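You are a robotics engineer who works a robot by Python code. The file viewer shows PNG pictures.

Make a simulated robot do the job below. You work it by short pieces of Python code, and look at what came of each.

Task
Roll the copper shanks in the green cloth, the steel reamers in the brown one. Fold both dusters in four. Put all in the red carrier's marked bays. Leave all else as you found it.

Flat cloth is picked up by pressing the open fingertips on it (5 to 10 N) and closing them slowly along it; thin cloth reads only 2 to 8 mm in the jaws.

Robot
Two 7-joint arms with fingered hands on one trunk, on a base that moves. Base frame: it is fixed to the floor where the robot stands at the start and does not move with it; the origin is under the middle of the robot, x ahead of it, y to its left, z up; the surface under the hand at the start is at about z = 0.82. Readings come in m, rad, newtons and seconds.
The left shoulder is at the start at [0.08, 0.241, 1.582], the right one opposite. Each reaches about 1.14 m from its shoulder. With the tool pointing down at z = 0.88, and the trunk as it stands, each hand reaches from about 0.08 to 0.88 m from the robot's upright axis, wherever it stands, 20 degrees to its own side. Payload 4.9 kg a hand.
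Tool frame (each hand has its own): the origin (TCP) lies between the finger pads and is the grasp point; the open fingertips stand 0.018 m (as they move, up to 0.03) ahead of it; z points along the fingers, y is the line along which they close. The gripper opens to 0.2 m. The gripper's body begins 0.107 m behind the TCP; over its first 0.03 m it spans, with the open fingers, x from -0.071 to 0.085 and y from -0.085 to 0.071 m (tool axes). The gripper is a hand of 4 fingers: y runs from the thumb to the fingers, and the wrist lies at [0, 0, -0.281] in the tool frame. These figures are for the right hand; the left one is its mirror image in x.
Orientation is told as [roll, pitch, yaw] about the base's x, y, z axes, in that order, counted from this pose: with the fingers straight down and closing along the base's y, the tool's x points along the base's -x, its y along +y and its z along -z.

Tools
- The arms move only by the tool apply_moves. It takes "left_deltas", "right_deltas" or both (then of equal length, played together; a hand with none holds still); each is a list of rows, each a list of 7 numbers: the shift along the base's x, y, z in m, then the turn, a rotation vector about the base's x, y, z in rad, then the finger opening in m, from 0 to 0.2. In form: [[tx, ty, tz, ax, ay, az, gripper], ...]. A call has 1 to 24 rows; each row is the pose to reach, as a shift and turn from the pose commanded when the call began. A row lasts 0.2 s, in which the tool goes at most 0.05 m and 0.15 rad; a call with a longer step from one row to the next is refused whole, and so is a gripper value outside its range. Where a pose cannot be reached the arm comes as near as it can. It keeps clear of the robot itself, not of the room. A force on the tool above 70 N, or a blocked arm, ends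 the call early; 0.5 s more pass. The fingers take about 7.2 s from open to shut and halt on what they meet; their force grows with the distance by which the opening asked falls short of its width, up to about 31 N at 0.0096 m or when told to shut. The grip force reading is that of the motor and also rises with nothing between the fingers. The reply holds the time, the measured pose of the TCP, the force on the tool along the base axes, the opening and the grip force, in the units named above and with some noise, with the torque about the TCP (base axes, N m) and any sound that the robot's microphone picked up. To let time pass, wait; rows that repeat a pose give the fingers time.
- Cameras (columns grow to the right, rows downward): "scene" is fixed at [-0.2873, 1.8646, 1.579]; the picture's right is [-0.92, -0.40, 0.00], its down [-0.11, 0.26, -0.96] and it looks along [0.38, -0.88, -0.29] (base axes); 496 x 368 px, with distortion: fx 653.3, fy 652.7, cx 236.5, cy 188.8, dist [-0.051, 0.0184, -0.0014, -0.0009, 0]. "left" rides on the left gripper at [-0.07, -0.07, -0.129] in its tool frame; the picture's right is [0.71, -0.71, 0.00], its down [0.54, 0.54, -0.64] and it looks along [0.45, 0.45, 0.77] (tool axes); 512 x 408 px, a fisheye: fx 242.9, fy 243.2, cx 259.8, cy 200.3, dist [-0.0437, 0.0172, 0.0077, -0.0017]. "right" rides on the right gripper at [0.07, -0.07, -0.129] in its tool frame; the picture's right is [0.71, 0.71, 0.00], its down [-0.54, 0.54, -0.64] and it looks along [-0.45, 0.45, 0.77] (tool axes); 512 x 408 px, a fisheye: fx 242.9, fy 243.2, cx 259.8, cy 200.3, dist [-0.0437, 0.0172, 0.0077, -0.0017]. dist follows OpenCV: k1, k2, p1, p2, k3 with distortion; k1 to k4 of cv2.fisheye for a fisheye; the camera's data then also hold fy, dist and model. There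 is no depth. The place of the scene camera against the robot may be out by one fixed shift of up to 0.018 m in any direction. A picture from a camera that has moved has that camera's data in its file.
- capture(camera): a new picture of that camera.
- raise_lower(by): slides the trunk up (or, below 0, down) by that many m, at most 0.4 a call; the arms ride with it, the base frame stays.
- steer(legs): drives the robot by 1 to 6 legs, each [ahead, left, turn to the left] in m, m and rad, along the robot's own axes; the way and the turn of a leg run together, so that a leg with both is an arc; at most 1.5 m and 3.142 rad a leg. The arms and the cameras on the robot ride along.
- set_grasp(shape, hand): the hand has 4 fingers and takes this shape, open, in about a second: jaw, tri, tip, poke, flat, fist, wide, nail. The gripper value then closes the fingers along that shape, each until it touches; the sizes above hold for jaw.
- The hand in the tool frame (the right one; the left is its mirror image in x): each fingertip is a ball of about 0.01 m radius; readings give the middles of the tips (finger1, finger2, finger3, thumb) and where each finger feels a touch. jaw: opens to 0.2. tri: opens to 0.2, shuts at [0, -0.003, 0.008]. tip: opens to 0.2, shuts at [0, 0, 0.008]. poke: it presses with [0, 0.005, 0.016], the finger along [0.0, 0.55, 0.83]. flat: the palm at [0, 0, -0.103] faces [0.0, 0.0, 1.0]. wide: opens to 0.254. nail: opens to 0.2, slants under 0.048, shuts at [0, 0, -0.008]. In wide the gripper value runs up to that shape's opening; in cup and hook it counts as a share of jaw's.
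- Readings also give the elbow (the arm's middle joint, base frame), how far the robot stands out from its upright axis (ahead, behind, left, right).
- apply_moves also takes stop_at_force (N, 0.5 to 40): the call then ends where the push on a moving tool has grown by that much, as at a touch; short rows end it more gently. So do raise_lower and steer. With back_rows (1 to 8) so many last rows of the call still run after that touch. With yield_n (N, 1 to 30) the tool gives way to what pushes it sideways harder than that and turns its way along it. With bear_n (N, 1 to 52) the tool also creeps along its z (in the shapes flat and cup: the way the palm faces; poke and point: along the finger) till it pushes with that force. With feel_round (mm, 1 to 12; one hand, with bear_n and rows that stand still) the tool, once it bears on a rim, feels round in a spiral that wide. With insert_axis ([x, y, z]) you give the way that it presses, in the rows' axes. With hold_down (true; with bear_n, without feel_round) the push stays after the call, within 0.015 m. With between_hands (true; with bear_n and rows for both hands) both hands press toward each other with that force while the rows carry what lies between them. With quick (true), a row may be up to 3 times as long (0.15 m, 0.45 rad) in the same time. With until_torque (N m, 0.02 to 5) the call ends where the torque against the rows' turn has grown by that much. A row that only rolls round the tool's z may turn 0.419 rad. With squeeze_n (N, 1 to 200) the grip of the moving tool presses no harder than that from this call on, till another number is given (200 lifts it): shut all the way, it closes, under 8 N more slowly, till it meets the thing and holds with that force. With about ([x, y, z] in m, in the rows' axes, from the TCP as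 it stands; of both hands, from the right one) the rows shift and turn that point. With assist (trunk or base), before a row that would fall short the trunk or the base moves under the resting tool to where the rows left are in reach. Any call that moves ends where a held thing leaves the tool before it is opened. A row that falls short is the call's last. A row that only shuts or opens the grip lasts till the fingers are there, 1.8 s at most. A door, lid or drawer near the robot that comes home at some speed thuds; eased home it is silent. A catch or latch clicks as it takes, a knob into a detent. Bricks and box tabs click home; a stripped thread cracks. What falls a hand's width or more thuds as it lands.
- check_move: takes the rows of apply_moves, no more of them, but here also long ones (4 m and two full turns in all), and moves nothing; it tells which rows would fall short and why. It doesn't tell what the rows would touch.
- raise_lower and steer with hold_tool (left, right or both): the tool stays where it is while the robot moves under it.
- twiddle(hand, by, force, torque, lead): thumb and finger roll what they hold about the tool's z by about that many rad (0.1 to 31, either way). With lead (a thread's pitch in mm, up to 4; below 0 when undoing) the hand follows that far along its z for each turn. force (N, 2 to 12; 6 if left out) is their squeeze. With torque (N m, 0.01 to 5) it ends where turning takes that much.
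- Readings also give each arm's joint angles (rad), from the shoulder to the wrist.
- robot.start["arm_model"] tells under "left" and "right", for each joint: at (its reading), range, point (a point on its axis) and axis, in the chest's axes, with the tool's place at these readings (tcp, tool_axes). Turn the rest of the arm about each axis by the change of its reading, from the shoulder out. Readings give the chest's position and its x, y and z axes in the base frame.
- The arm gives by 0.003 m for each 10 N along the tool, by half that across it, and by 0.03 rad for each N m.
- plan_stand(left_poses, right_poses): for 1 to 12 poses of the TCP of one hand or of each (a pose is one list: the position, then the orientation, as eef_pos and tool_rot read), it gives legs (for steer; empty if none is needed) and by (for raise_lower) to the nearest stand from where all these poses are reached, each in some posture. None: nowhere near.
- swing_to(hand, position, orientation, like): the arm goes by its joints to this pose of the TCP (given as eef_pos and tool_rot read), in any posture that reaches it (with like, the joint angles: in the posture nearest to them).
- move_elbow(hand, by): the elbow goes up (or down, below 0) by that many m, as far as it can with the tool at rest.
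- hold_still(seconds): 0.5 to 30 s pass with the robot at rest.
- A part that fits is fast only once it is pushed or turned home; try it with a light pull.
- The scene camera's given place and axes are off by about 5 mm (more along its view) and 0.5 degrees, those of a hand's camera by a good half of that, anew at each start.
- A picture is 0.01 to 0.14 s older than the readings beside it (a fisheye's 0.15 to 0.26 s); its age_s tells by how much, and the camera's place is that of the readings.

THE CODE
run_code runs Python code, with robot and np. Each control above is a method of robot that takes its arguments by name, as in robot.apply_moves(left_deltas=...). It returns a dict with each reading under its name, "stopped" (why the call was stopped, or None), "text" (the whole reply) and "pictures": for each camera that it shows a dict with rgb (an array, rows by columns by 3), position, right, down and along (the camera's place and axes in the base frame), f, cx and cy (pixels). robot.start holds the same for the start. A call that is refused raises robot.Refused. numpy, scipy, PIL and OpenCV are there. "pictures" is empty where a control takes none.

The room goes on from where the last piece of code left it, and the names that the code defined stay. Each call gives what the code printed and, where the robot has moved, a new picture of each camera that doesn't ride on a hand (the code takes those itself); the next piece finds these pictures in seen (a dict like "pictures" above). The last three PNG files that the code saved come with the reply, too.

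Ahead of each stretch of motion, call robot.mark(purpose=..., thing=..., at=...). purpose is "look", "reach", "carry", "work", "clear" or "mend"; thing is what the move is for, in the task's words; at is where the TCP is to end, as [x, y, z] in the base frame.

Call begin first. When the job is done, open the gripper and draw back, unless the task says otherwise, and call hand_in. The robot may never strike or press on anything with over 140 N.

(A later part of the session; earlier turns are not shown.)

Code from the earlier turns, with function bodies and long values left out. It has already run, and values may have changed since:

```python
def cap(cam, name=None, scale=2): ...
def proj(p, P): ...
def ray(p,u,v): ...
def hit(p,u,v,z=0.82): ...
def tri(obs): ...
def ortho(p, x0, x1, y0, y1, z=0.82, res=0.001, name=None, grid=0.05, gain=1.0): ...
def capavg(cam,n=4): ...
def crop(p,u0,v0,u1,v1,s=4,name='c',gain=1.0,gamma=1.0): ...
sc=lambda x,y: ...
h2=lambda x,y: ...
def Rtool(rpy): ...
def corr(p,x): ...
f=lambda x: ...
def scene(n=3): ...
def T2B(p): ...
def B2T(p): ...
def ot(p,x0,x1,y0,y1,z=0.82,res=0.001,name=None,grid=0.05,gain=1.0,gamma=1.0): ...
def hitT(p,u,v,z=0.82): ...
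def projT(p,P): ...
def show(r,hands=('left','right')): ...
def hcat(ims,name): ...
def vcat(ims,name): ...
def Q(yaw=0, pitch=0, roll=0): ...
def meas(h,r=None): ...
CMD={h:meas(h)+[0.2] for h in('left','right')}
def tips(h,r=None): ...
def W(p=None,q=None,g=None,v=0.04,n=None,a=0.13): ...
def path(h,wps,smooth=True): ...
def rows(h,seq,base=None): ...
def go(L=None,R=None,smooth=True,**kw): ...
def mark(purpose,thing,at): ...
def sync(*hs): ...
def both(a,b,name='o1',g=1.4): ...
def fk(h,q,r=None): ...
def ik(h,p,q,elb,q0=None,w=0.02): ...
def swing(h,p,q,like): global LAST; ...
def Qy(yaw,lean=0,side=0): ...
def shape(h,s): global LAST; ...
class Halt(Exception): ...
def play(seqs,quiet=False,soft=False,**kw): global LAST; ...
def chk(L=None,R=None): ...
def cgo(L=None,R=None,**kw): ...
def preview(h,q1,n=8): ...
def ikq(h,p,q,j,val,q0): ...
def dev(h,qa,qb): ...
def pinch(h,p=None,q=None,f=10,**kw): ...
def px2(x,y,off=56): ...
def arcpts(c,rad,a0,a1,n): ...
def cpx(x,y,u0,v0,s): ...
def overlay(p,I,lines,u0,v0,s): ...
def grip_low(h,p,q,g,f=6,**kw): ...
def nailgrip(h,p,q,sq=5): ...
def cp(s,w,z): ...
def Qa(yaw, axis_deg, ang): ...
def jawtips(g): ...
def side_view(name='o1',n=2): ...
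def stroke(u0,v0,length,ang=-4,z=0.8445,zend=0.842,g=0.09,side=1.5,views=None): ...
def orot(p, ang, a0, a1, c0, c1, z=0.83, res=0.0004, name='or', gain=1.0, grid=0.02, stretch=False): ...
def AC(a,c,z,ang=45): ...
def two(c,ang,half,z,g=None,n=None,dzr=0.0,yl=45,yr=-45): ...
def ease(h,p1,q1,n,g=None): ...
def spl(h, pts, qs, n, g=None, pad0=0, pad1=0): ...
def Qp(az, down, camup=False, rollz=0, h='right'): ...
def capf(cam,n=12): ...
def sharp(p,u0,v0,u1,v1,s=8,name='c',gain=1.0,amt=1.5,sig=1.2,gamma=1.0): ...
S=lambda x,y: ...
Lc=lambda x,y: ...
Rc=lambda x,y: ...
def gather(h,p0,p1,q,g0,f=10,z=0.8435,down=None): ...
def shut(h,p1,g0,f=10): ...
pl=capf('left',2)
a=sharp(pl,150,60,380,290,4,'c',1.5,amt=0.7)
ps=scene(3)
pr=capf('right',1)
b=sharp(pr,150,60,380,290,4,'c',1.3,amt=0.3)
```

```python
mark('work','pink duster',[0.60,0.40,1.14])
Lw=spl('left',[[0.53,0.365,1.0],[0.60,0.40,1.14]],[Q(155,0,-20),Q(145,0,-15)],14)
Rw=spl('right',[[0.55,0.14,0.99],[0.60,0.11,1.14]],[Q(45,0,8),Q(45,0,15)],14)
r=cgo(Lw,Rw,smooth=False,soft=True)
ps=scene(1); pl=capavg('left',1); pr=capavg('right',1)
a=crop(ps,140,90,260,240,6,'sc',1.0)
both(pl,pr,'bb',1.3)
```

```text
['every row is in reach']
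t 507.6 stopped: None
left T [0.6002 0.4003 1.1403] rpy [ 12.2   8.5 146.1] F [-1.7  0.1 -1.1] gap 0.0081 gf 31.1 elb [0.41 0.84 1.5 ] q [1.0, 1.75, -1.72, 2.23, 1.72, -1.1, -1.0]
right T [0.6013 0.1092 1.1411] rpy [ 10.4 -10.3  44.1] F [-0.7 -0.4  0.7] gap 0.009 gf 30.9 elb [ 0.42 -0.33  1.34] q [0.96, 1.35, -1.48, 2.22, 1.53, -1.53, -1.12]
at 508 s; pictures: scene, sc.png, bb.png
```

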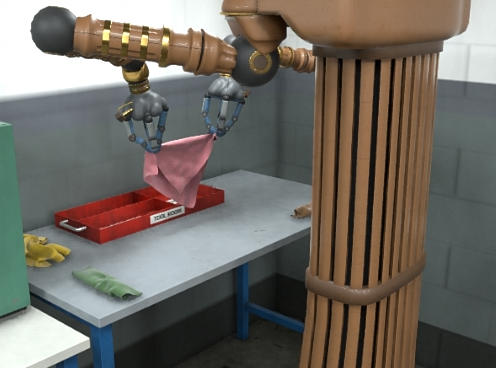

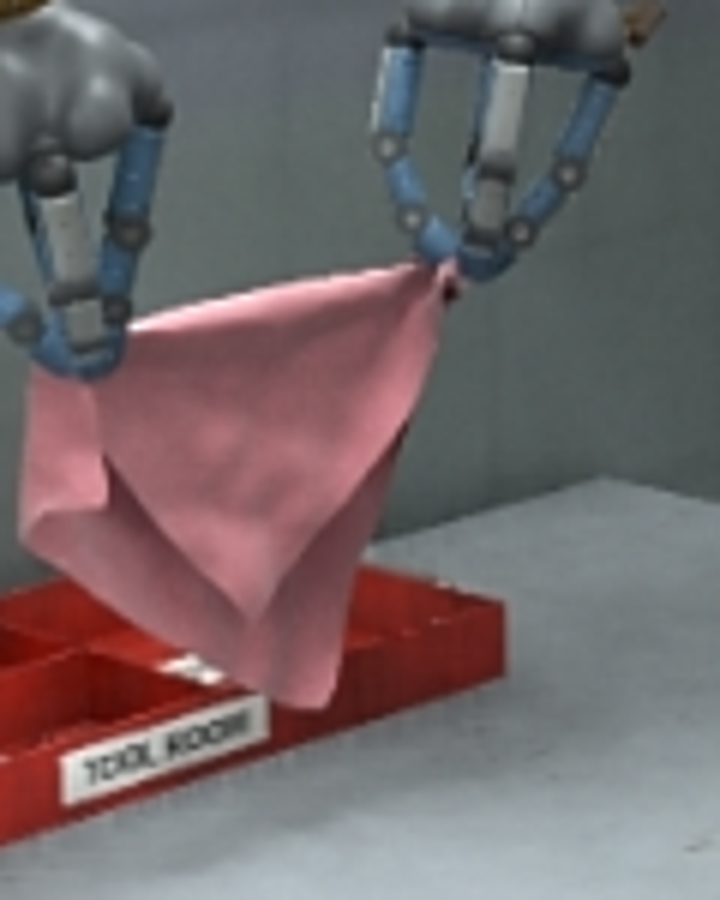

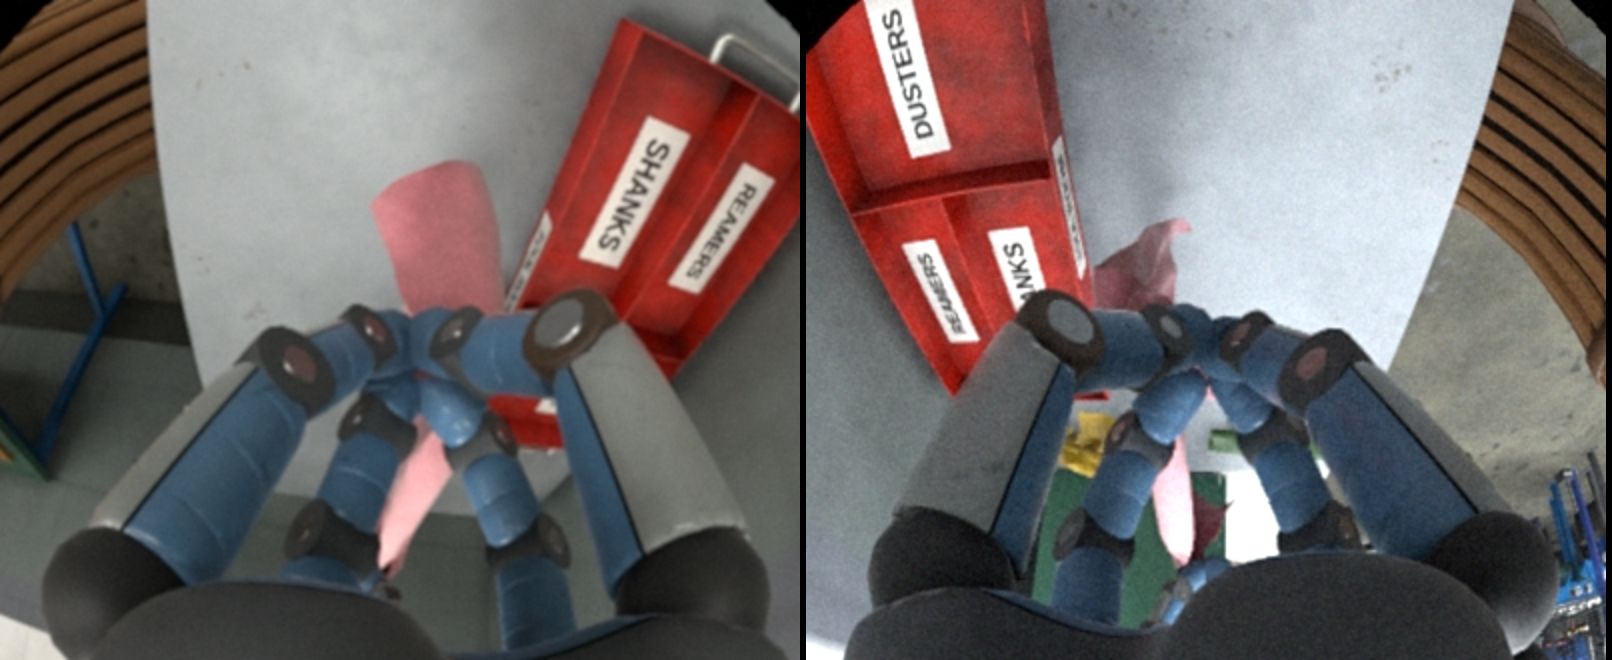

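```python
Lw=spl('left',[[0.585,0.405,1.085],[0.50,0.405,1.035],[0.42,0.405,1.015]],[Q(143,0,-15),Q(140,-5,-15),Q(138,-8,-15)],13)
Rw=spl('right',[[0.585,0.108,1.085],[0.50,0.108,1.035],[0.42,0.108,1.015]],[Q(45,0,15),Q(45,-5,15),Q(45,-8,15)],13)
r=cgo(Lw,Rw,smooth=False,soft=True)
ps=scene(1); pl=capavg('left',1); pr=capavg('right',1)
a=crop(ps,150,130,290,270,7,'sc',1.0)
both(pl,pr,'bb',1.3)
```

```text
['left hand would fall short: row 10, 11, 12, 13 (row 10: joint 4 at its end (1 is at the shoulder); short by 0.018 m and 0.017 rad; the last pose is in reach with the trunk moved by 0.1 m; with assist the robot looks for a place from which the rows are in reach)', 'right hand would fall short: row 10, 11, 12, 13 (row 10: joint 4 at its end (1 is at the shoulder); short by 0.016 m and 0.017 rad; the last pose is in reach with the trunk moved by 0.1 m; with assist the robot looks for a place from which the rows are in reach)']
Traceback (most recent call last):
  File "code132", line 3, in <module>
    r=cgo(Lw,Rw,smooth=False,soft=True)
  File "code33", line 32, in cgo
    if not chk(L,R): raise Halt('check failed')
                     ^^^^^^^^^^^^^^^^^^^^^^^^^^
Halt: check failed
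at 509 s; pictures: scene
```

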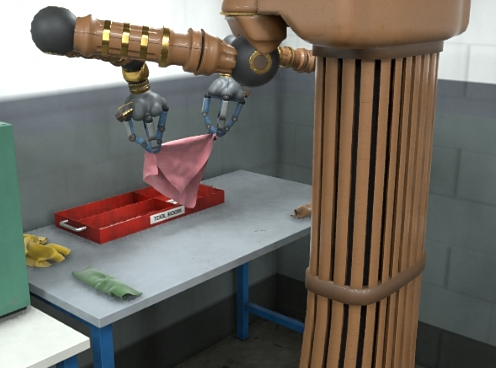

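```python
Lw=spl('left',[[0.585,0.405,1.085],[0.50,0.405,1.035],[0.42,0.405,1.015]],[Q(143,2,-14),Q(140,8,-12),Q(138,14,-10)],13)
Rw=spl('right',[[0.585,0.108,1.085],[0.50,0.108,1.035],[0.42,0.108,1.015]],[Q(45,2,14),Q(45,8,12),Q(45,14,10)],13)
r=cgo(Lw,Rw,smooth=False,soft=True)
ps=scene(1); pl=capavg('left',1); pr=capavg('right',1)
a=crop(ps,150,130,290,270,7,'sc',1.0)
both(pl,pr,'bb',1.3)
```

```text
['every row is in reach']
t 511.7 stopped: None
left T [0.4203 0.4058 1.015 ] rpy [ 16.4  -3.6 137.4] F [-0.8  0.8 -0.1] gap 0.0081 gf 31.1 elb [0.42 0.84 1.43] q [0.98, 1.61, -2.04, 2.44, 1.5, -1.1, -0.9]
right T [0.4211 0.1073 1.0167] rpy [16.8  2.8 45.7] F [-0.   0.7 -1.7] gap 0.009 gf 31.3 elb [ 0.37 -0.34  1.26] q [1.07, 1.22, -1.85, 2.43, 1.4, -1.54, -0.96]
at 512 s; pictures: scene, sc.png, bb.png
```

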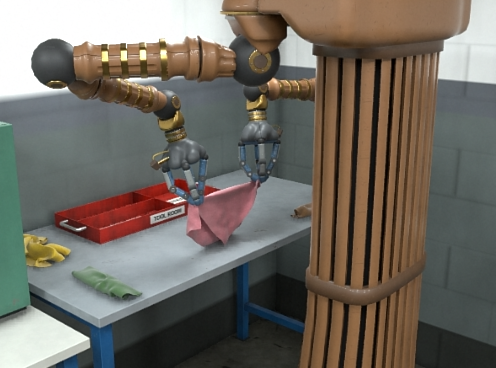

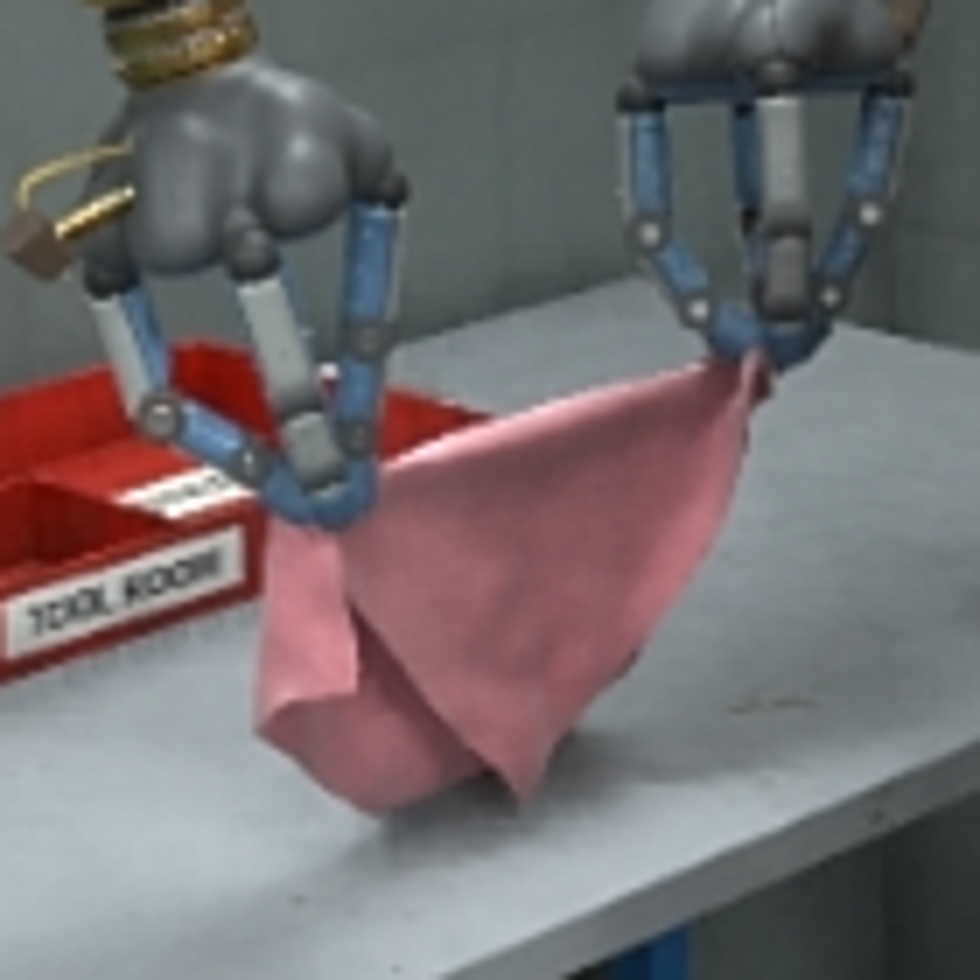

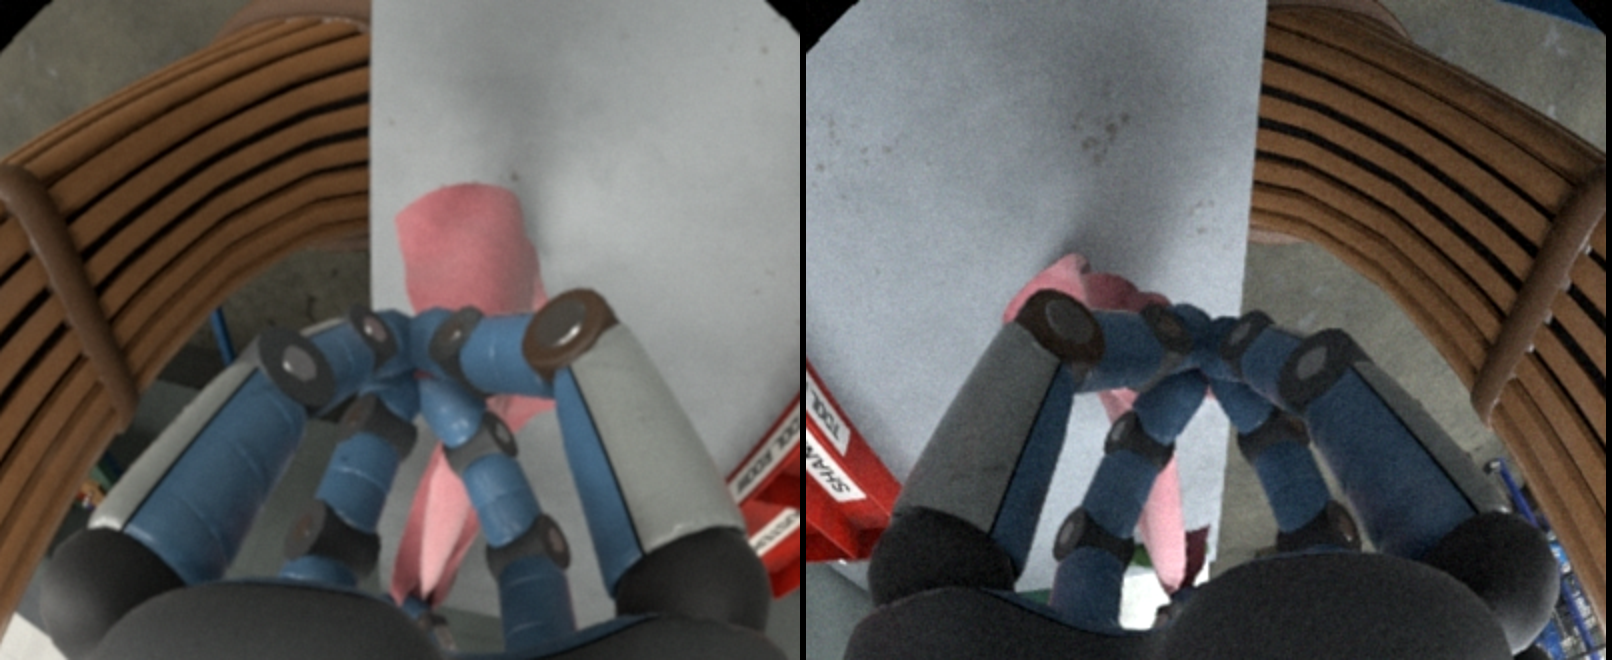

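```python
Lw=spl('left',[[0.41,0.405,0.985],[0.44,0.405,0.935],[0.485,0.405,0.865]],[Q(138,14,-10),Q(138,8,-8),Q(138,0,-5)],12)
Rw=spl('right',[[0.41,0.108,0.985],[0.44,0.108,0.935],[0.485,0.108,0.865]],[Q(45,14,10),Q(45,8,8),Q(45,0,5)],12)
r=cgo(Lw,Rw,smooth=False,soft=True)
ps=scene(2); pl=capavg('left',1); pr=capavg('right',1)
a=crop(ps,150,150,290,280,7,'sc',1.0)
both(pl,pr,'bb',1.3)
```

```text
['every row is in reach']
t 514.7 stopped: None
left T [0.4852 0.4057 0.8647] rpy [  3.6   3.  138. ] F [-0.9 -0.6 -1.6] gap 0.0081 gf 31.7 elb [0.45 0.8  1.33] q [0.86, 1.4, -2.27, 2.24, 0.96, -1.08, -0.74]
right T [0.4858 0.1076 0.8661] rpy [ 3.5 -3.3 44.9] F [-1.1  1.1  1.9] gap 0.009 gf 30.9 elb [ 0.37 -0.31  1.21] q [1.02, 1.11, -2.12, 2.23, 0.89, -1.39, -0.98]
at 515 s; pictures: scene, sc.png, bb.png
```

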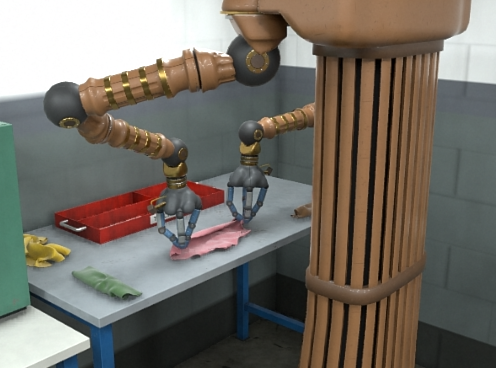

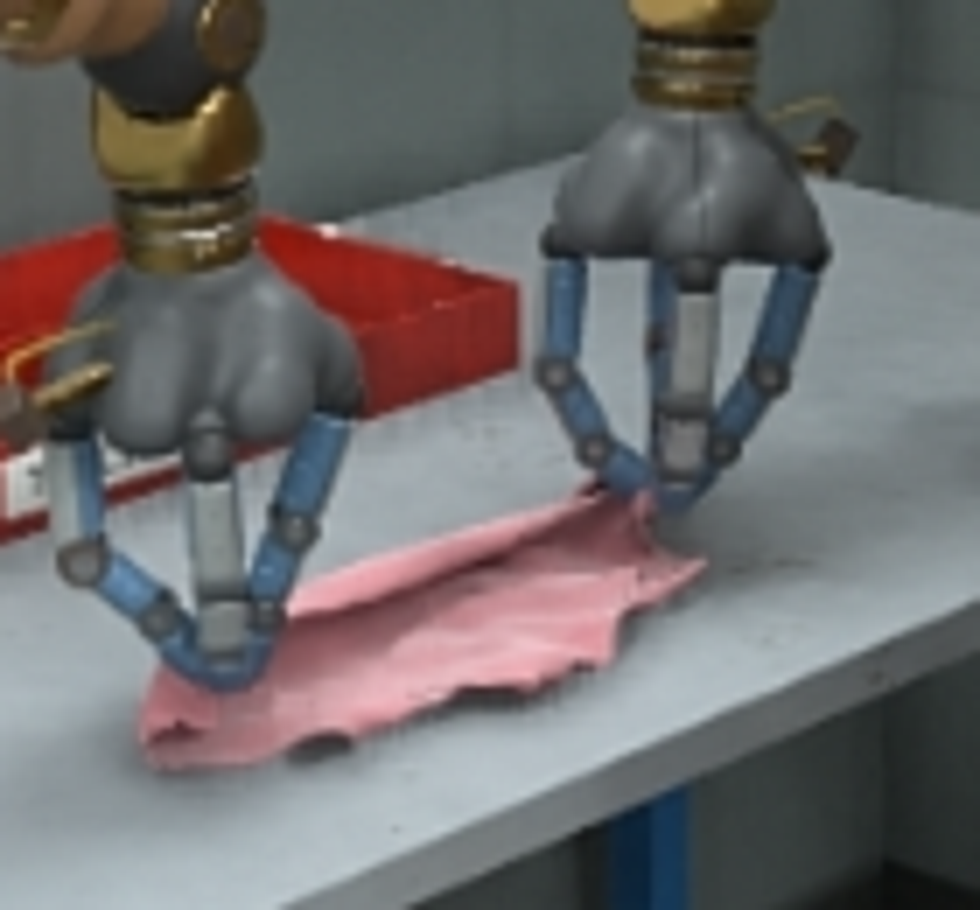

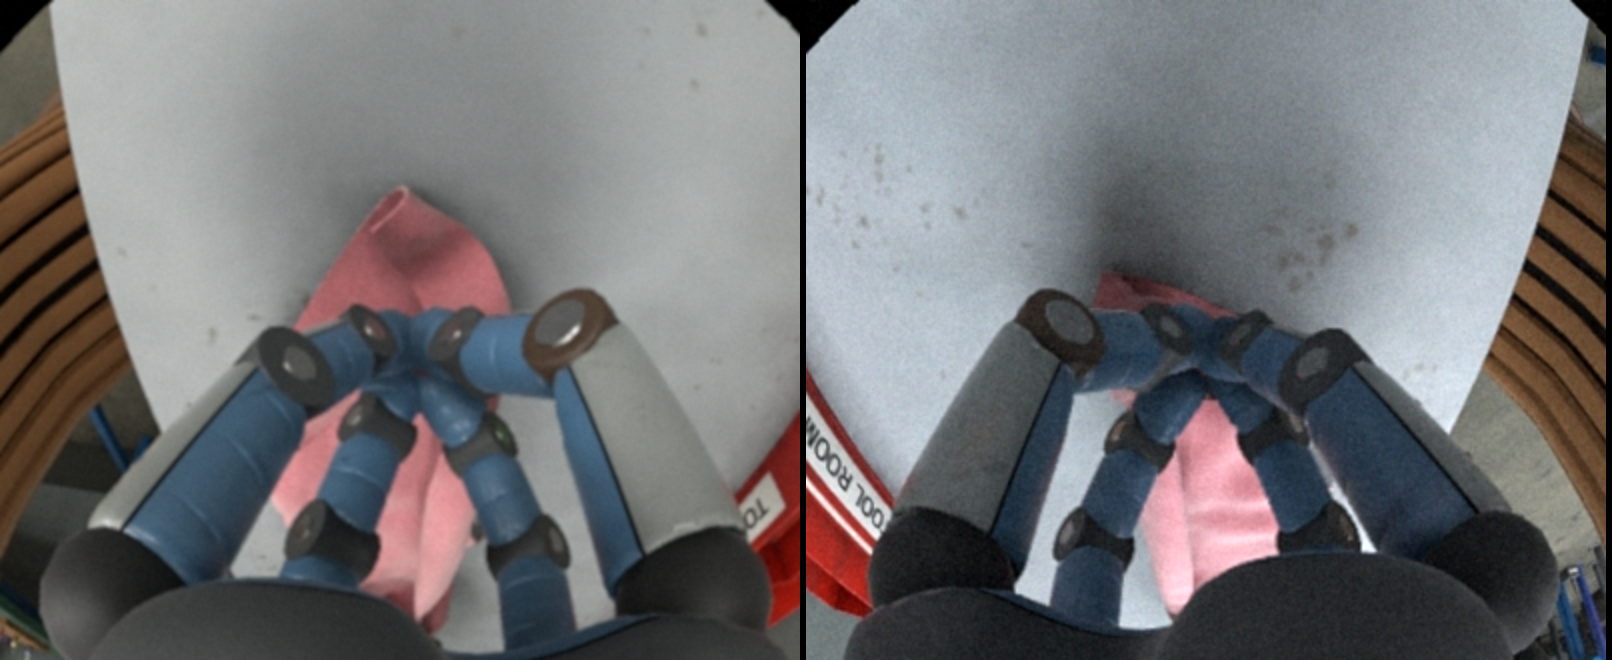

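```python
def hitU(p,x,y,u):
    o=B2T(p['position']); d=B2T(ray(p,x,y)); return o+d*(u-o[0])/d[0]
for n,(x,y,u) in dict(Lp=(85,375,0.60),Rp=(450,265,0.60),A=(255,622,0.585),B=(330,705,0.60),c0=(105,505,0.555),k=(20,530,0.62)).items():
    print(n,hitU(ps,*cpx(x,y,140,90,6),u).round(3))
```

```text
Lp [0.6   0.402 1.119]
Rp [0.6   0.134 1.132]
A [0.585 0.303 0.97 ]
B [0.6   0.233 0.903]
c0 [0.555 0.432 1.067]
k [0.62  0.431 1.041]
at 515 s; pictures: none, as the robot has not moved
```

```python
mark('mend','pink duster',[0.41,0.405,0.855])
Lw=spl('left',[[0.53,0.405,1.0],[0.66,0.405,1.10]],[Q(138,0,-8),Q(138,0,-10)],12)
Rw=spl('right',[[0.53,0.108,1.0],[0.66,0.108,1.10]],[Q(45,0,8),Q(45,0,10)],12)
r=cgo(Lw,Rw,smooth=False,soft=True)
ps=scene(1); a=crop(ps,120,100,260,240,5,'sc',1.0)
if not r['stopped']:
    Lw=spl('left',[[0.645,0.405,1.045],[0.55,0.405,0.945],[0.47,0.405,0.885],[0.41,0.405,0.858]],[Q(138,0,-10),Q(138,2,-8),Q(138,5,-6),Q(138,5,-5)],18)
    Rw=spl('right',[[0.645,0.108,1.045],[0.55,0.108,0.945],[0.47,0.108,0.885],[0.41,0.108,0.858]],[Q(45,0,10),Q(45,2,8),Q(45,5,6),Q(45,5,5)],18)
    r=cgo(Lw,Rw,smooth=False,soft=True)
ps=scene(3); pl=capavg('left',2); pr=capavg('right',2)
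b=crop(ps,150,160,290,280,6,'sc',1.0); hcat([a,b],'sc')
both(pl,pr,'bb',1.3)
```

```text
['every row is in reach']
t 517.6 stopped: None
left T [0.6601 0.4057 1.0998] rpy [  7.2   6.4 138.3] F [-2.6  0.4 -0.6] gap 0.0078 gf 30.8 elb [0.46 0.8  1.48] q [0.87, 1.71, -1.79, 2.05, 1.66, -1.16, -1.17]
right T [0.6614 0.1073 1.1013] rpy [ 7.  -6.9 44.7] F [-0.8  0.9 -0.6] gap 0.009 gf 31.0 elb [ 0.45 -0.3   1.33] q [0.86, 1.35, -1.54, 2.04, 1.45, -1.54, -1.2]
['every row is in reach']
t 522.0 stopped: None
left T [0.4101 0.4055 0.8577] rpy [  6.8  -0.6 138.1] F [-0.6  1.7 -1.3] gap 0.0078 gf 31.5 elb [0.43 0.8  1.31] q [0.89, 1.37, -2.35, 2.33, 0.93, -1.11, -0.67]
right T [0.411  0.1072 0.8593] rpy [ 6.8  0.4 45.1] F [-1.   2.9 -0.6] gap 0.009 gf 30.8 elb [ 0.35 -0.32  1.2 ] q [1.07, 1.09, -2.22, 2.32, 0.88, -1.43, -0.92]
at 523 s; pictures: scene, sc.png, bb.png
```

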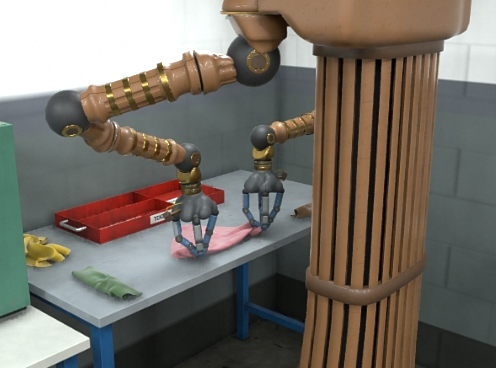

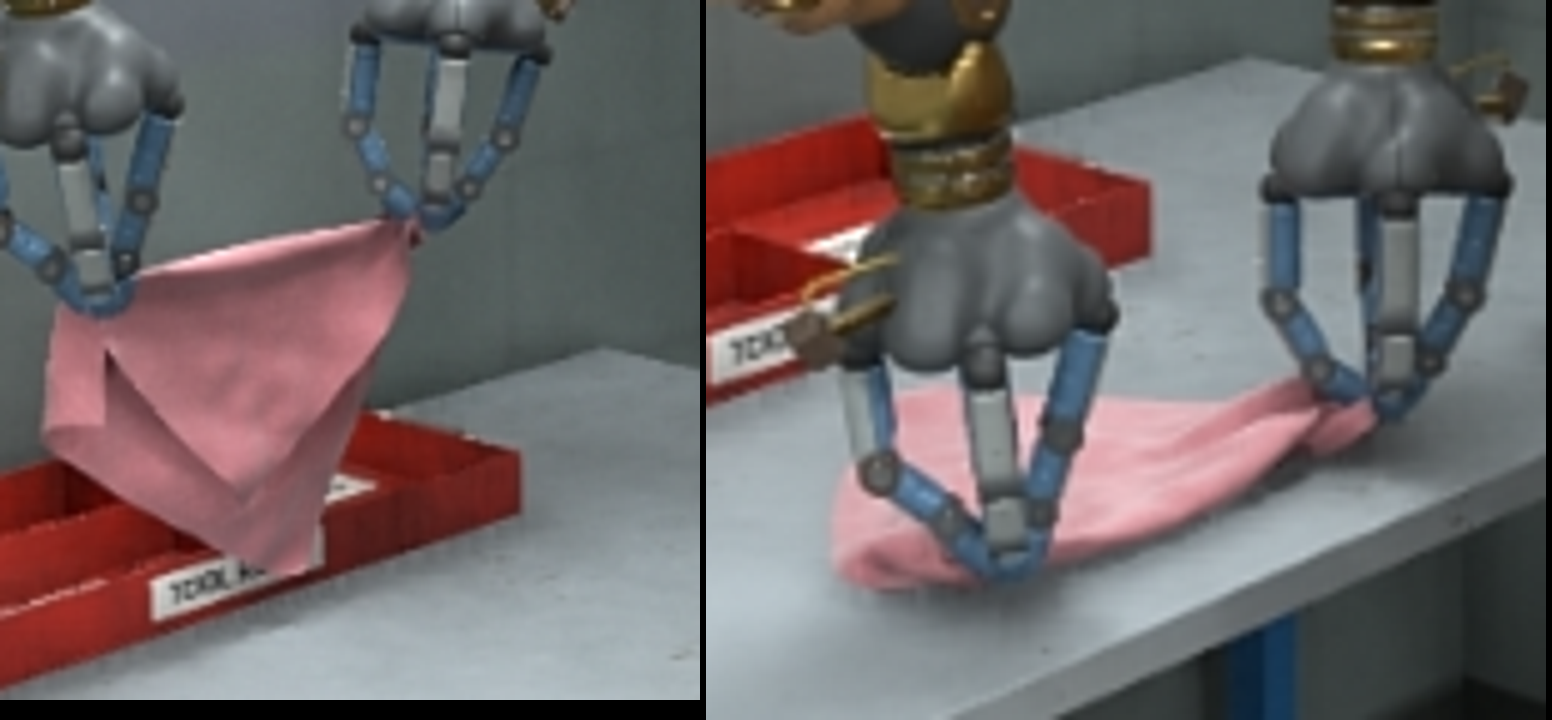

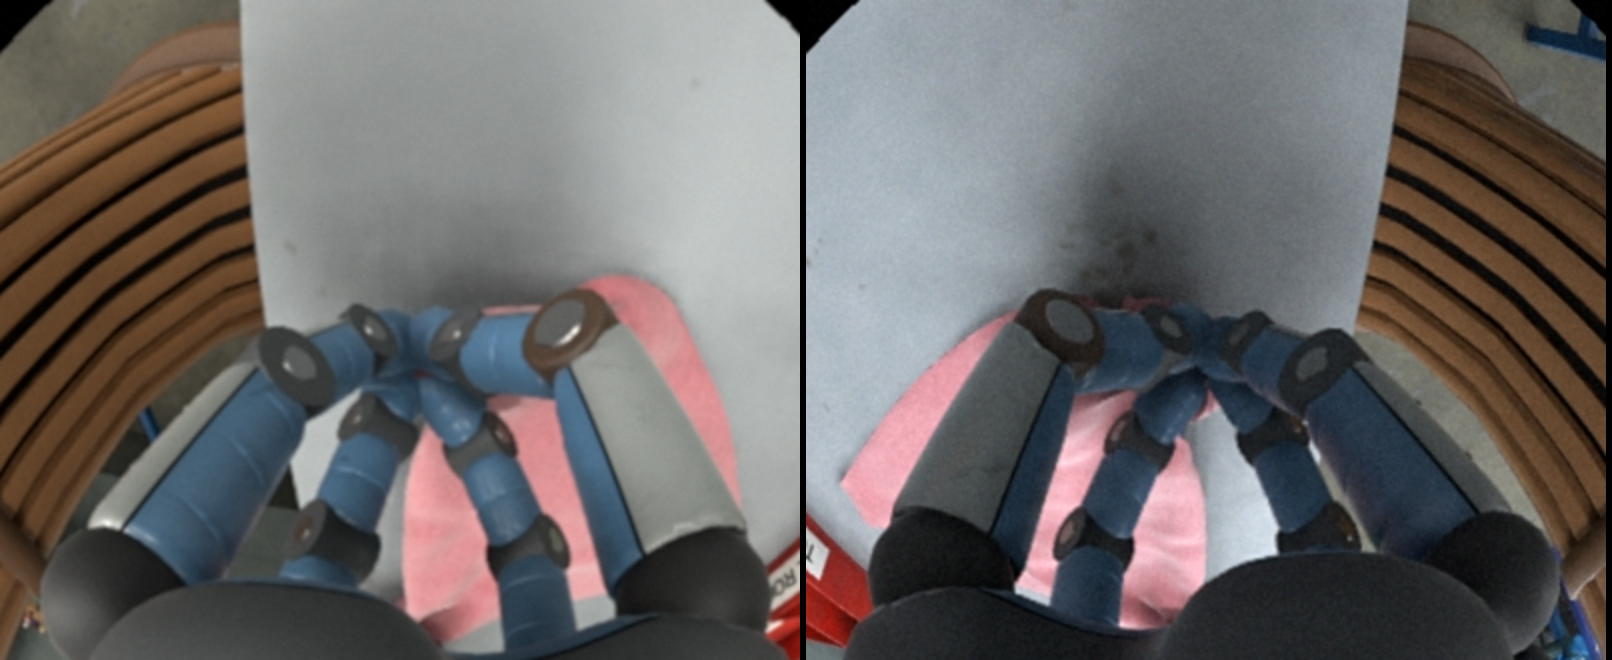

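```python
mark('clear','pink duster',[0.46,0.40,0.99])
Lw=[W([0.41,0.408,0.85],Q(138,3,-3),0.02,n=3),W([0.41,0.413,0.853],g=0.045,n=5),W([0.415,0.415,0.89],g=0.05,n=2),W([0.47,0.38,1.0],Q(135),0.05,n=4)]
Rw=[W([0.41,0.105,0.85],Q(45,3,3),0.02,n=3),W([0.41,0.10,0.853],g=0.045,n=5),W([0.415,0.098,0.89],g=0.05,n=2),W([0.47,0.14,1.0],Q(45),0.05,n=4)]
r=cgo(Lw,Rw,soft=True)
ps=scene(8); pl=capf('left',6); pr=capf('right',6)
crop(ps,160,205,280,275,10,'sc',1.0)
a=ot(pl,0.35,0.70,0.03,0.50,z=0.825,res=0.0005,name='o1',gain=1.3)
b=ot(pr,0.35,0.70,0.03,0.50,z=0.825,res=0.0005,name='o1',gain=1.2)
vcat([a,b],'o1')
```

```text
['every row is in reach']
t 526.3 stopped: None
left T [0.4696 0.3805 1.0006] rpy [-5.000e-01  1.000e-01  1.351e+02] F [-0.   1.4 -0.2] gap 0.0499 gf 0.3 elb [0.49 0.77 1.42] q [0.77, 1.58, -2.03, 2.45, 1.21, -1.28, -0.62]
right T [0.4704 0.139  1.0015] rpy [ 0.   0.4 45. ] F [-0.2  1.2 -1. ] gap 0.0499 gf 0.1 elb [ 0.44 -0.27  1.24] q [0.84, 1.17, -1.83, 2.42, 1.12, -1.72, -0.76]
at 526 s; pictures: scene, sc.png, o1.png
```

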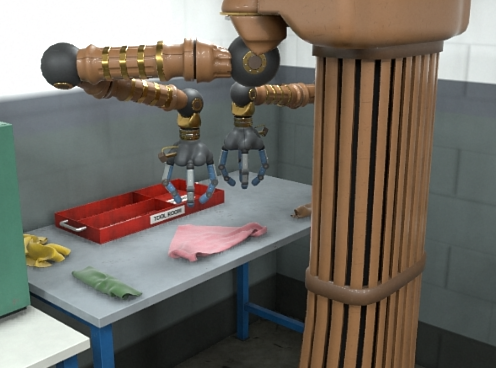

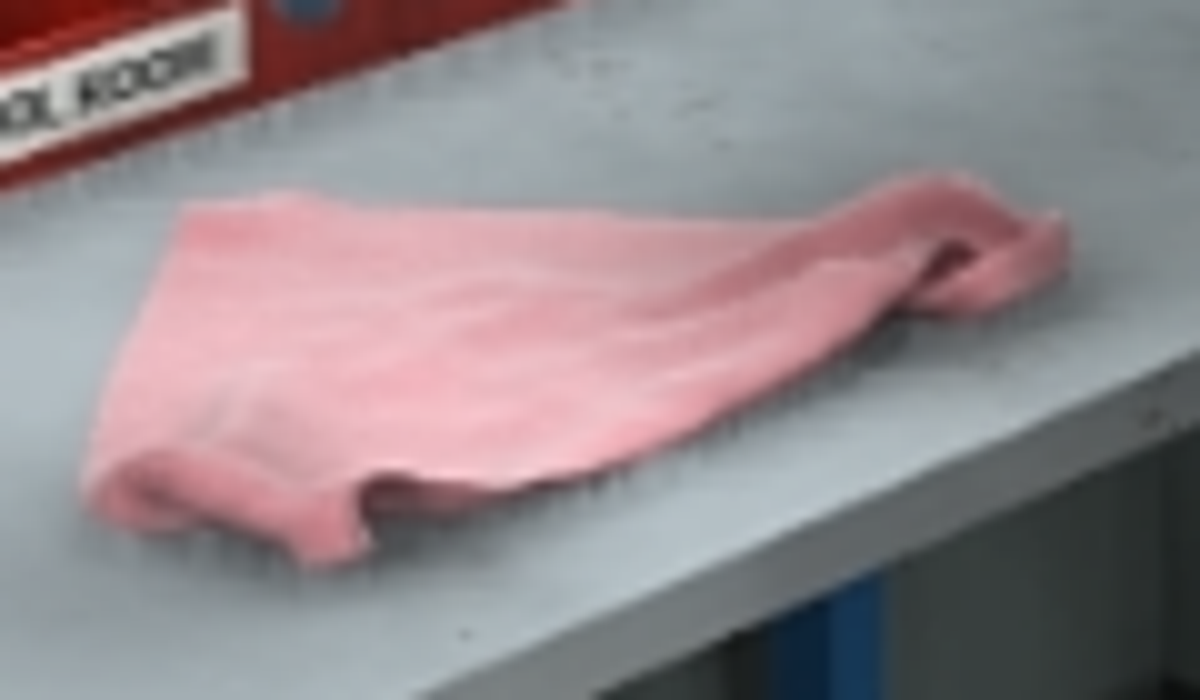

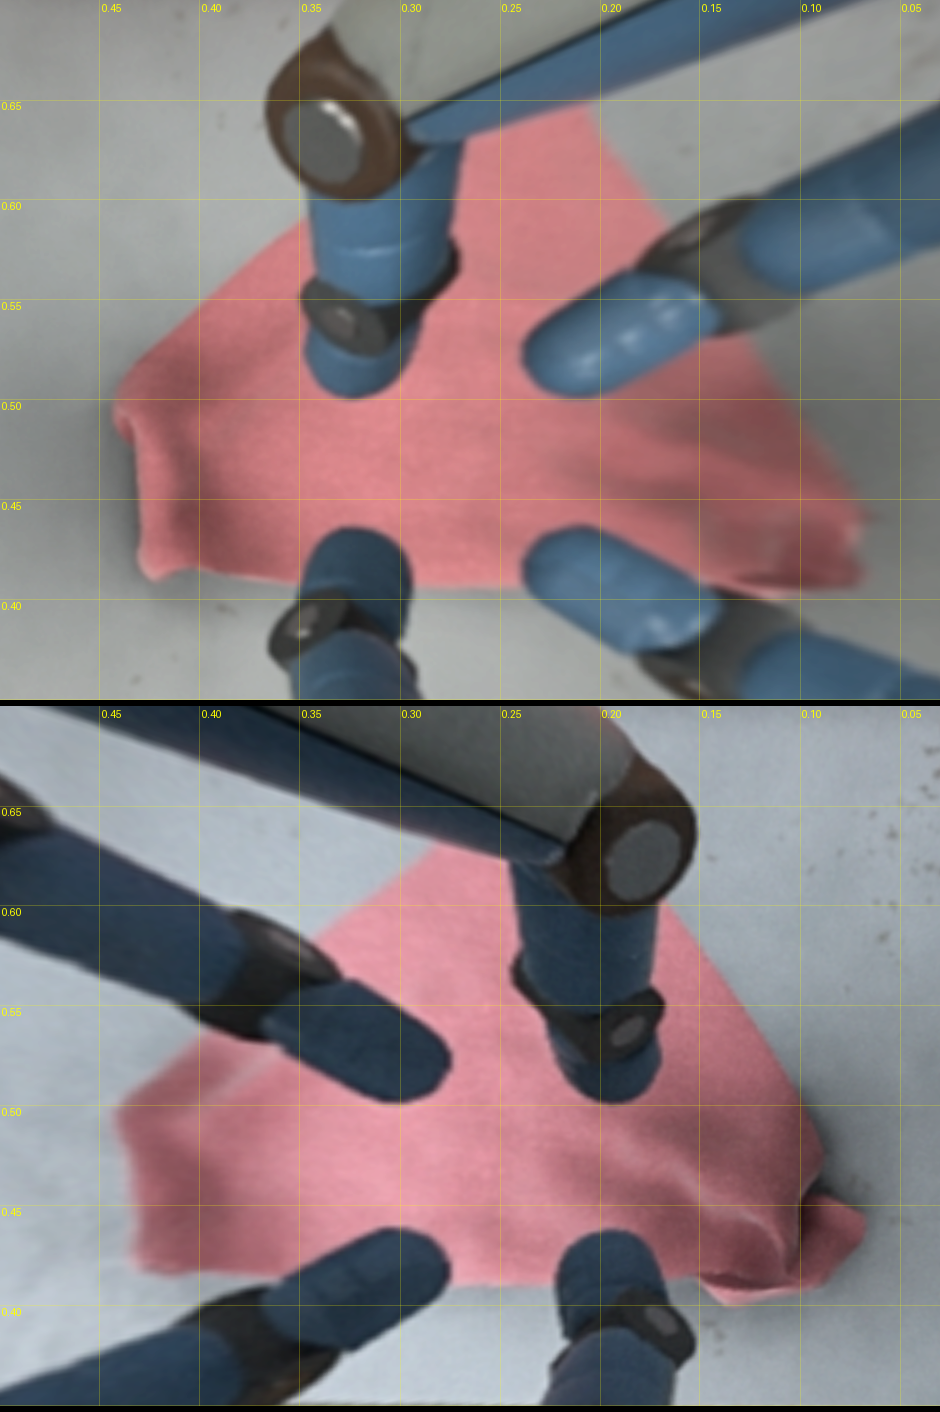

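```python
mark('reach','pink duster, two neighbouring corners',[0.635,0.23,0.84])
Lw=spl('left',[[0.635,0.235,0.935]],[Q(135),],9,g=0.055)
Rw=spl('right',[[0.435,0.09,0.925]],[Q(45)],9,g=0.05)
r=cgo(Lw,Rw,smooth=False)
pl=capf('left',8); pr=capf('right',8)
a=sharp(pl,150,20,380,250,4,'c',1.3,amt=1.0); b=sharp(pr,150,20,380,250,4,'c',1.2,amt=1.0); hcat([a,b],'o2')
a=ot(pl,0.56,0.72,0.15,0.33,z=0.823,res=0.00025,name='o1',gain=1.3,grid=0.02)
b=ot(pr,0.36,0.52,0.02,0.20,z=0.83,res=0.00025,name='o1',gain=1.2,grid=0.02)
hcat([a,b],'o1')
```

```text
['every row is in reach']
t 529.4 stopped: None
left T [0.635  0.2355 0.9351] rpy [ -0.4   0.  135.1] F [-0.3  1.3 -2.1] gap 0.0548 gf 0.1 elb [0.56 0.62 1.36] q [0.39, 1.45, -1.95, 1.83, 1.33, -1.25, -0.85]
right T [0.436  0.0886 0.9264] rpy [ 0.1  0.3 45. ] F [-0.7  1.1  0.7] gap 0.0499 gf 0.1 elb [ 0.38 -0.32  1.23] q [1.03, 1.15, -2.1, 2.43, 0.91, -1.58, -0.84]
at 529 s; pictures: scene, c.png, o2.png, o1.png
```

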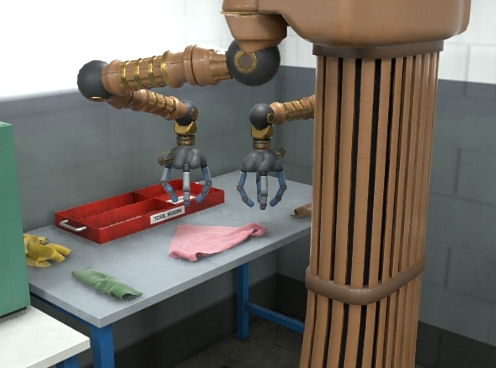

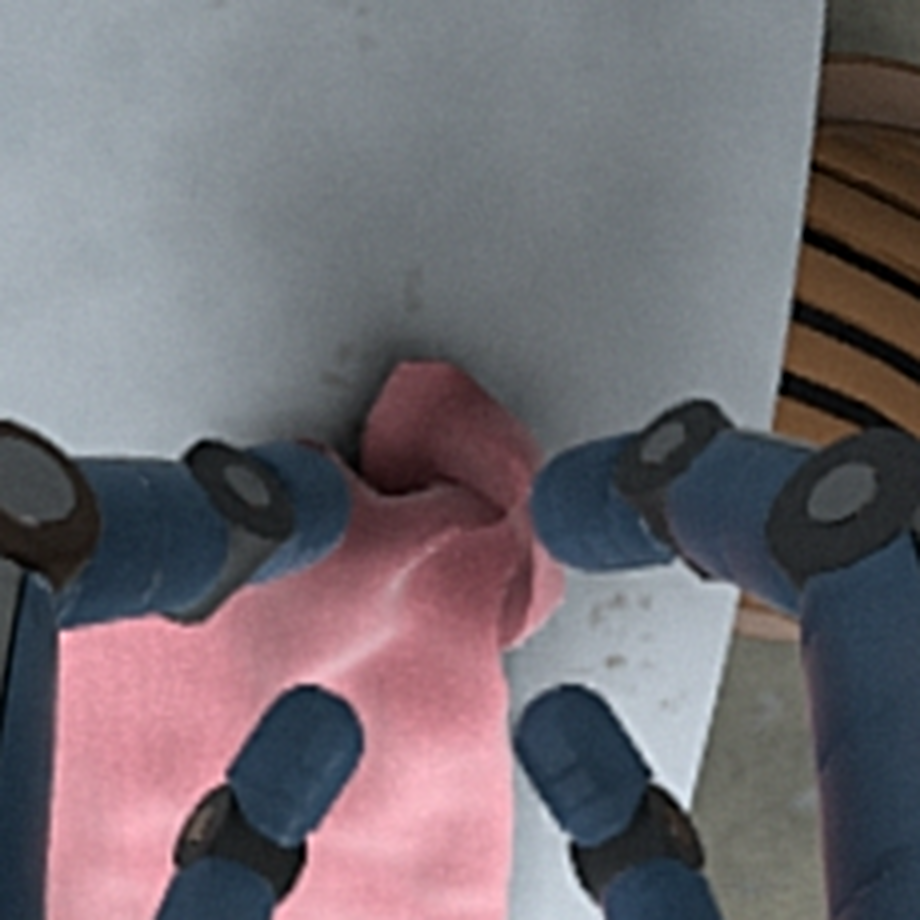

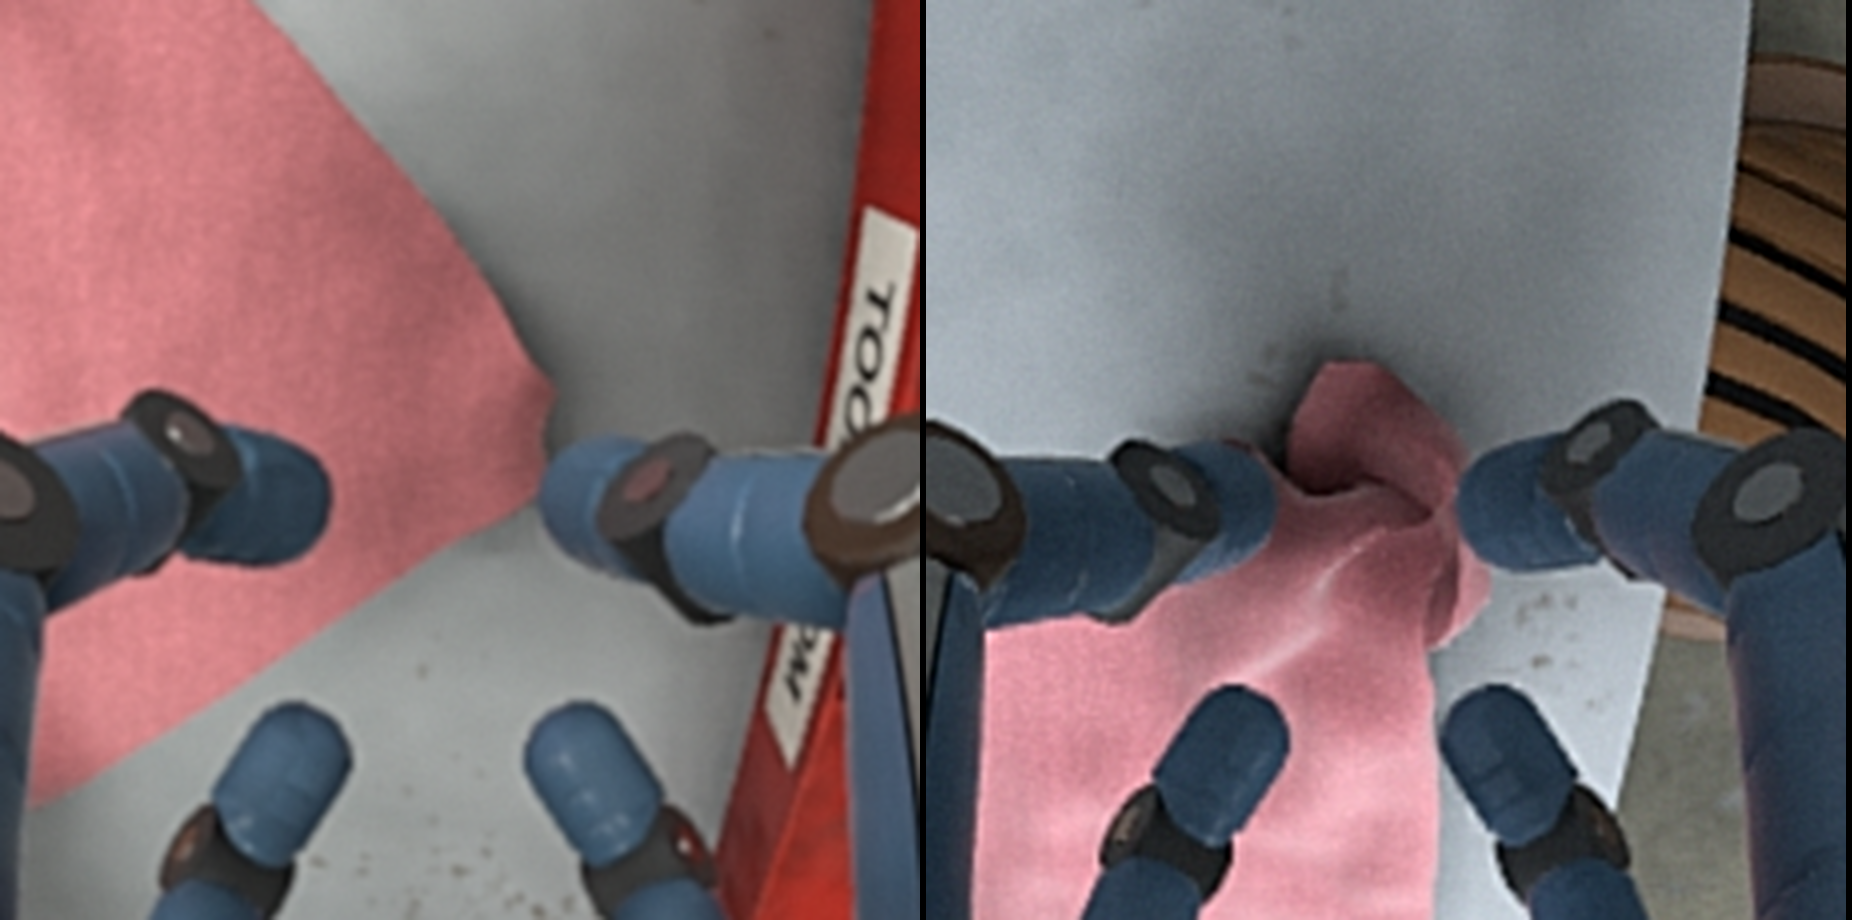

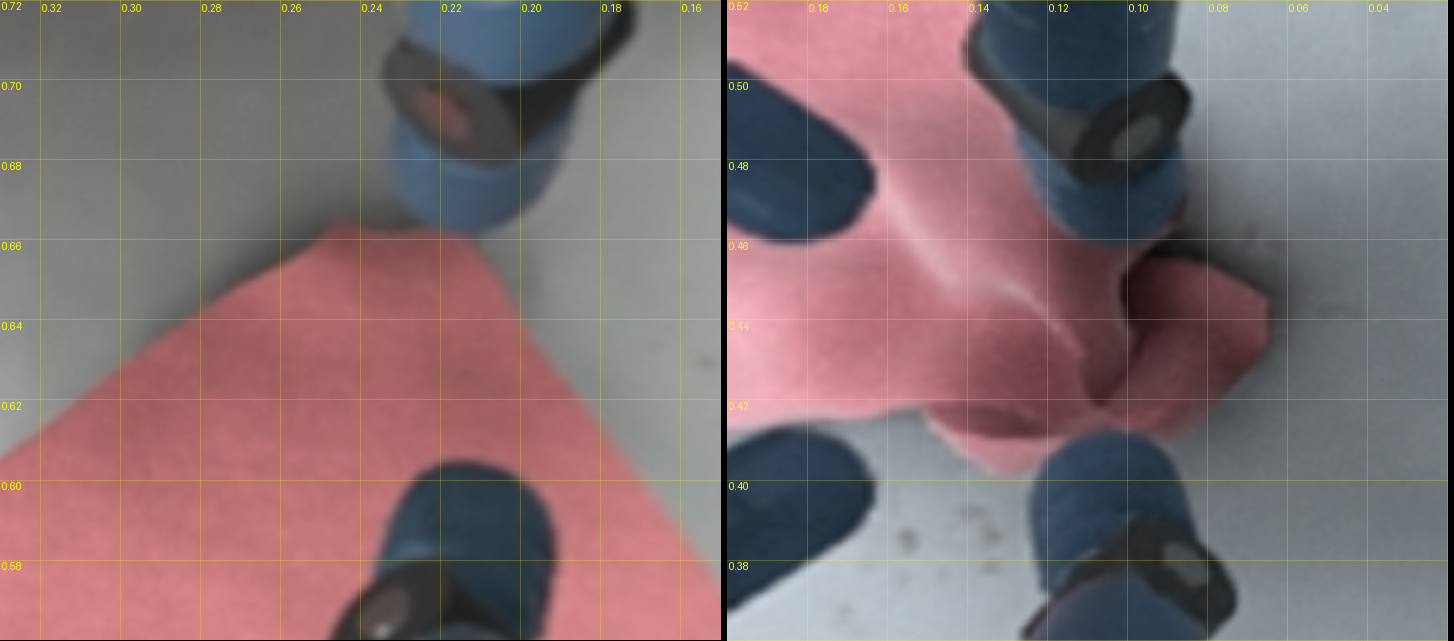

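```python
def press2(pL,qL,gL,pR,qR,gR,f=10,zmax=0.846):
    cgo(L=[W(np.r_[pL,0.875],qL,gL),W(np.r_[pL,0.851],v=0.012)],R=[W(np.r_[pR,0.875],qR,gR),W(np.r_[pR,0.851],v=0.012)],quiet=True)
    r=go(L=[W(np.r_[pL,0.8435]),W(n=4)],R=[W(np.r_[pR,0.8435]),W(n=4)],bear_n=f,smooth=False)
    print(r.get('left_touch'),r.get('right_touch'))
    return max(meas('left')[0][2],meas('right')[0][2])<zmax
def shut2(pL,pR,g0,f=10):
    zl=meas('left')[0][2]; zr=meas('right')[0][2]; CMD['left'][2]=0.0; CMD['right'][2]=0.0; n=int(np.ceil(g0/0.028/0.2))
    r=go(L=[W(np.r_[pL,zl],n=n),W(n=4)],R=[W(np.r_[pR,zr],n=n),W(n=4)],bear_n=f,smooth=False)
    for h in('left','right'):
        CMD[h][0]=CMD[h][0]-[0,0,0.00042*B2T(r[h+'_wrist_force'])[2]]; print(tips(h).round(3))
    return r
ok=press2([0.638,0.231],Q(125),0.05,[0.432,0.075],Q(60),0.045)
pl=capf('left',2); pr=capf('right',2)
a=sharp(pl,150,80,380,290,3,'c',1.3,amt=0.5); b=sharp(pr,150,80,380,290,3,'c',1.3,amt=0.5)
if ok:
    r=shut2([0.633,0.230],[0.433,0.080],0.05)
    pl=capf('left',2); pr=capf('right',2)
    c=sharp(pl,150,80,380,290,3,'c',1.3,amt=0.5); d=sharp(pr,150,80,380,290,3,'c',1.3,amt=0.5)
    vcat([hcat([a,b],'o1'),hcat([c,d],'o1')],'o1')
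else: hcat([a,b],'o1')
```

```text
['every row is in reach']
t 532.3 stopped: None
left T [0.6386 0.2317 0.8396] rpy [ -0.2  -0.2 125.1] F [-0.4  0.8  9.9] gap 0.0505 gf 0.0 elb [0.56 0.6  1.31] q [0.34, 1.33, -2.05, 1.68, 1.25, -1.14, -1.06]
right T [0.4328 0.074  0.8407] rpy [-0.2  0.  60.2] F [0.7 1.4 3.1] gap 0.0458 gf 0.0 elb [ 0.37 -0.32  1.23] q [1.03, 1.16, -2.29, 2.3, 0.77, -1.38, -1.12]
[None, None, [0.0325, 0.0015, 0.0189], None] None
t 537.7 stopped: None
left T [0.6337 0.2299 0.8409] rpy [ -0.3   0.  125. ] F [1.1 1.  9.6] gap 0.0064 gf 30.6 elb [0.56 0.6  1.31] q [0.34, 1.33, -2.05, 1.69, 1.23, -1.15, -1.04]
right T [0.4328 0.08   0.8407] rpy [-0.3  0.2 60.3] F [ 0.7 -2.2  9.7] gap 0.0 gf 30.9 elb [ 0.38 -0.32  1.23] q [1.01, 1.15, -2.28, 2.29, 0.77, -1.4, -1.11]
[[0.626 0.242 0.835]
 [0.623 0.223 0.835]
 [0.636 0.224 0.832]
 [0.642 0.235 0.834]]
[[0.426 0.074 0.832]
 [0.424 0.086 0.831]
 [0.441 0.088 0.833]
 [0.439 0.077 0.834]]
at 538 s; pictures: scene, c.png, o1.png
```

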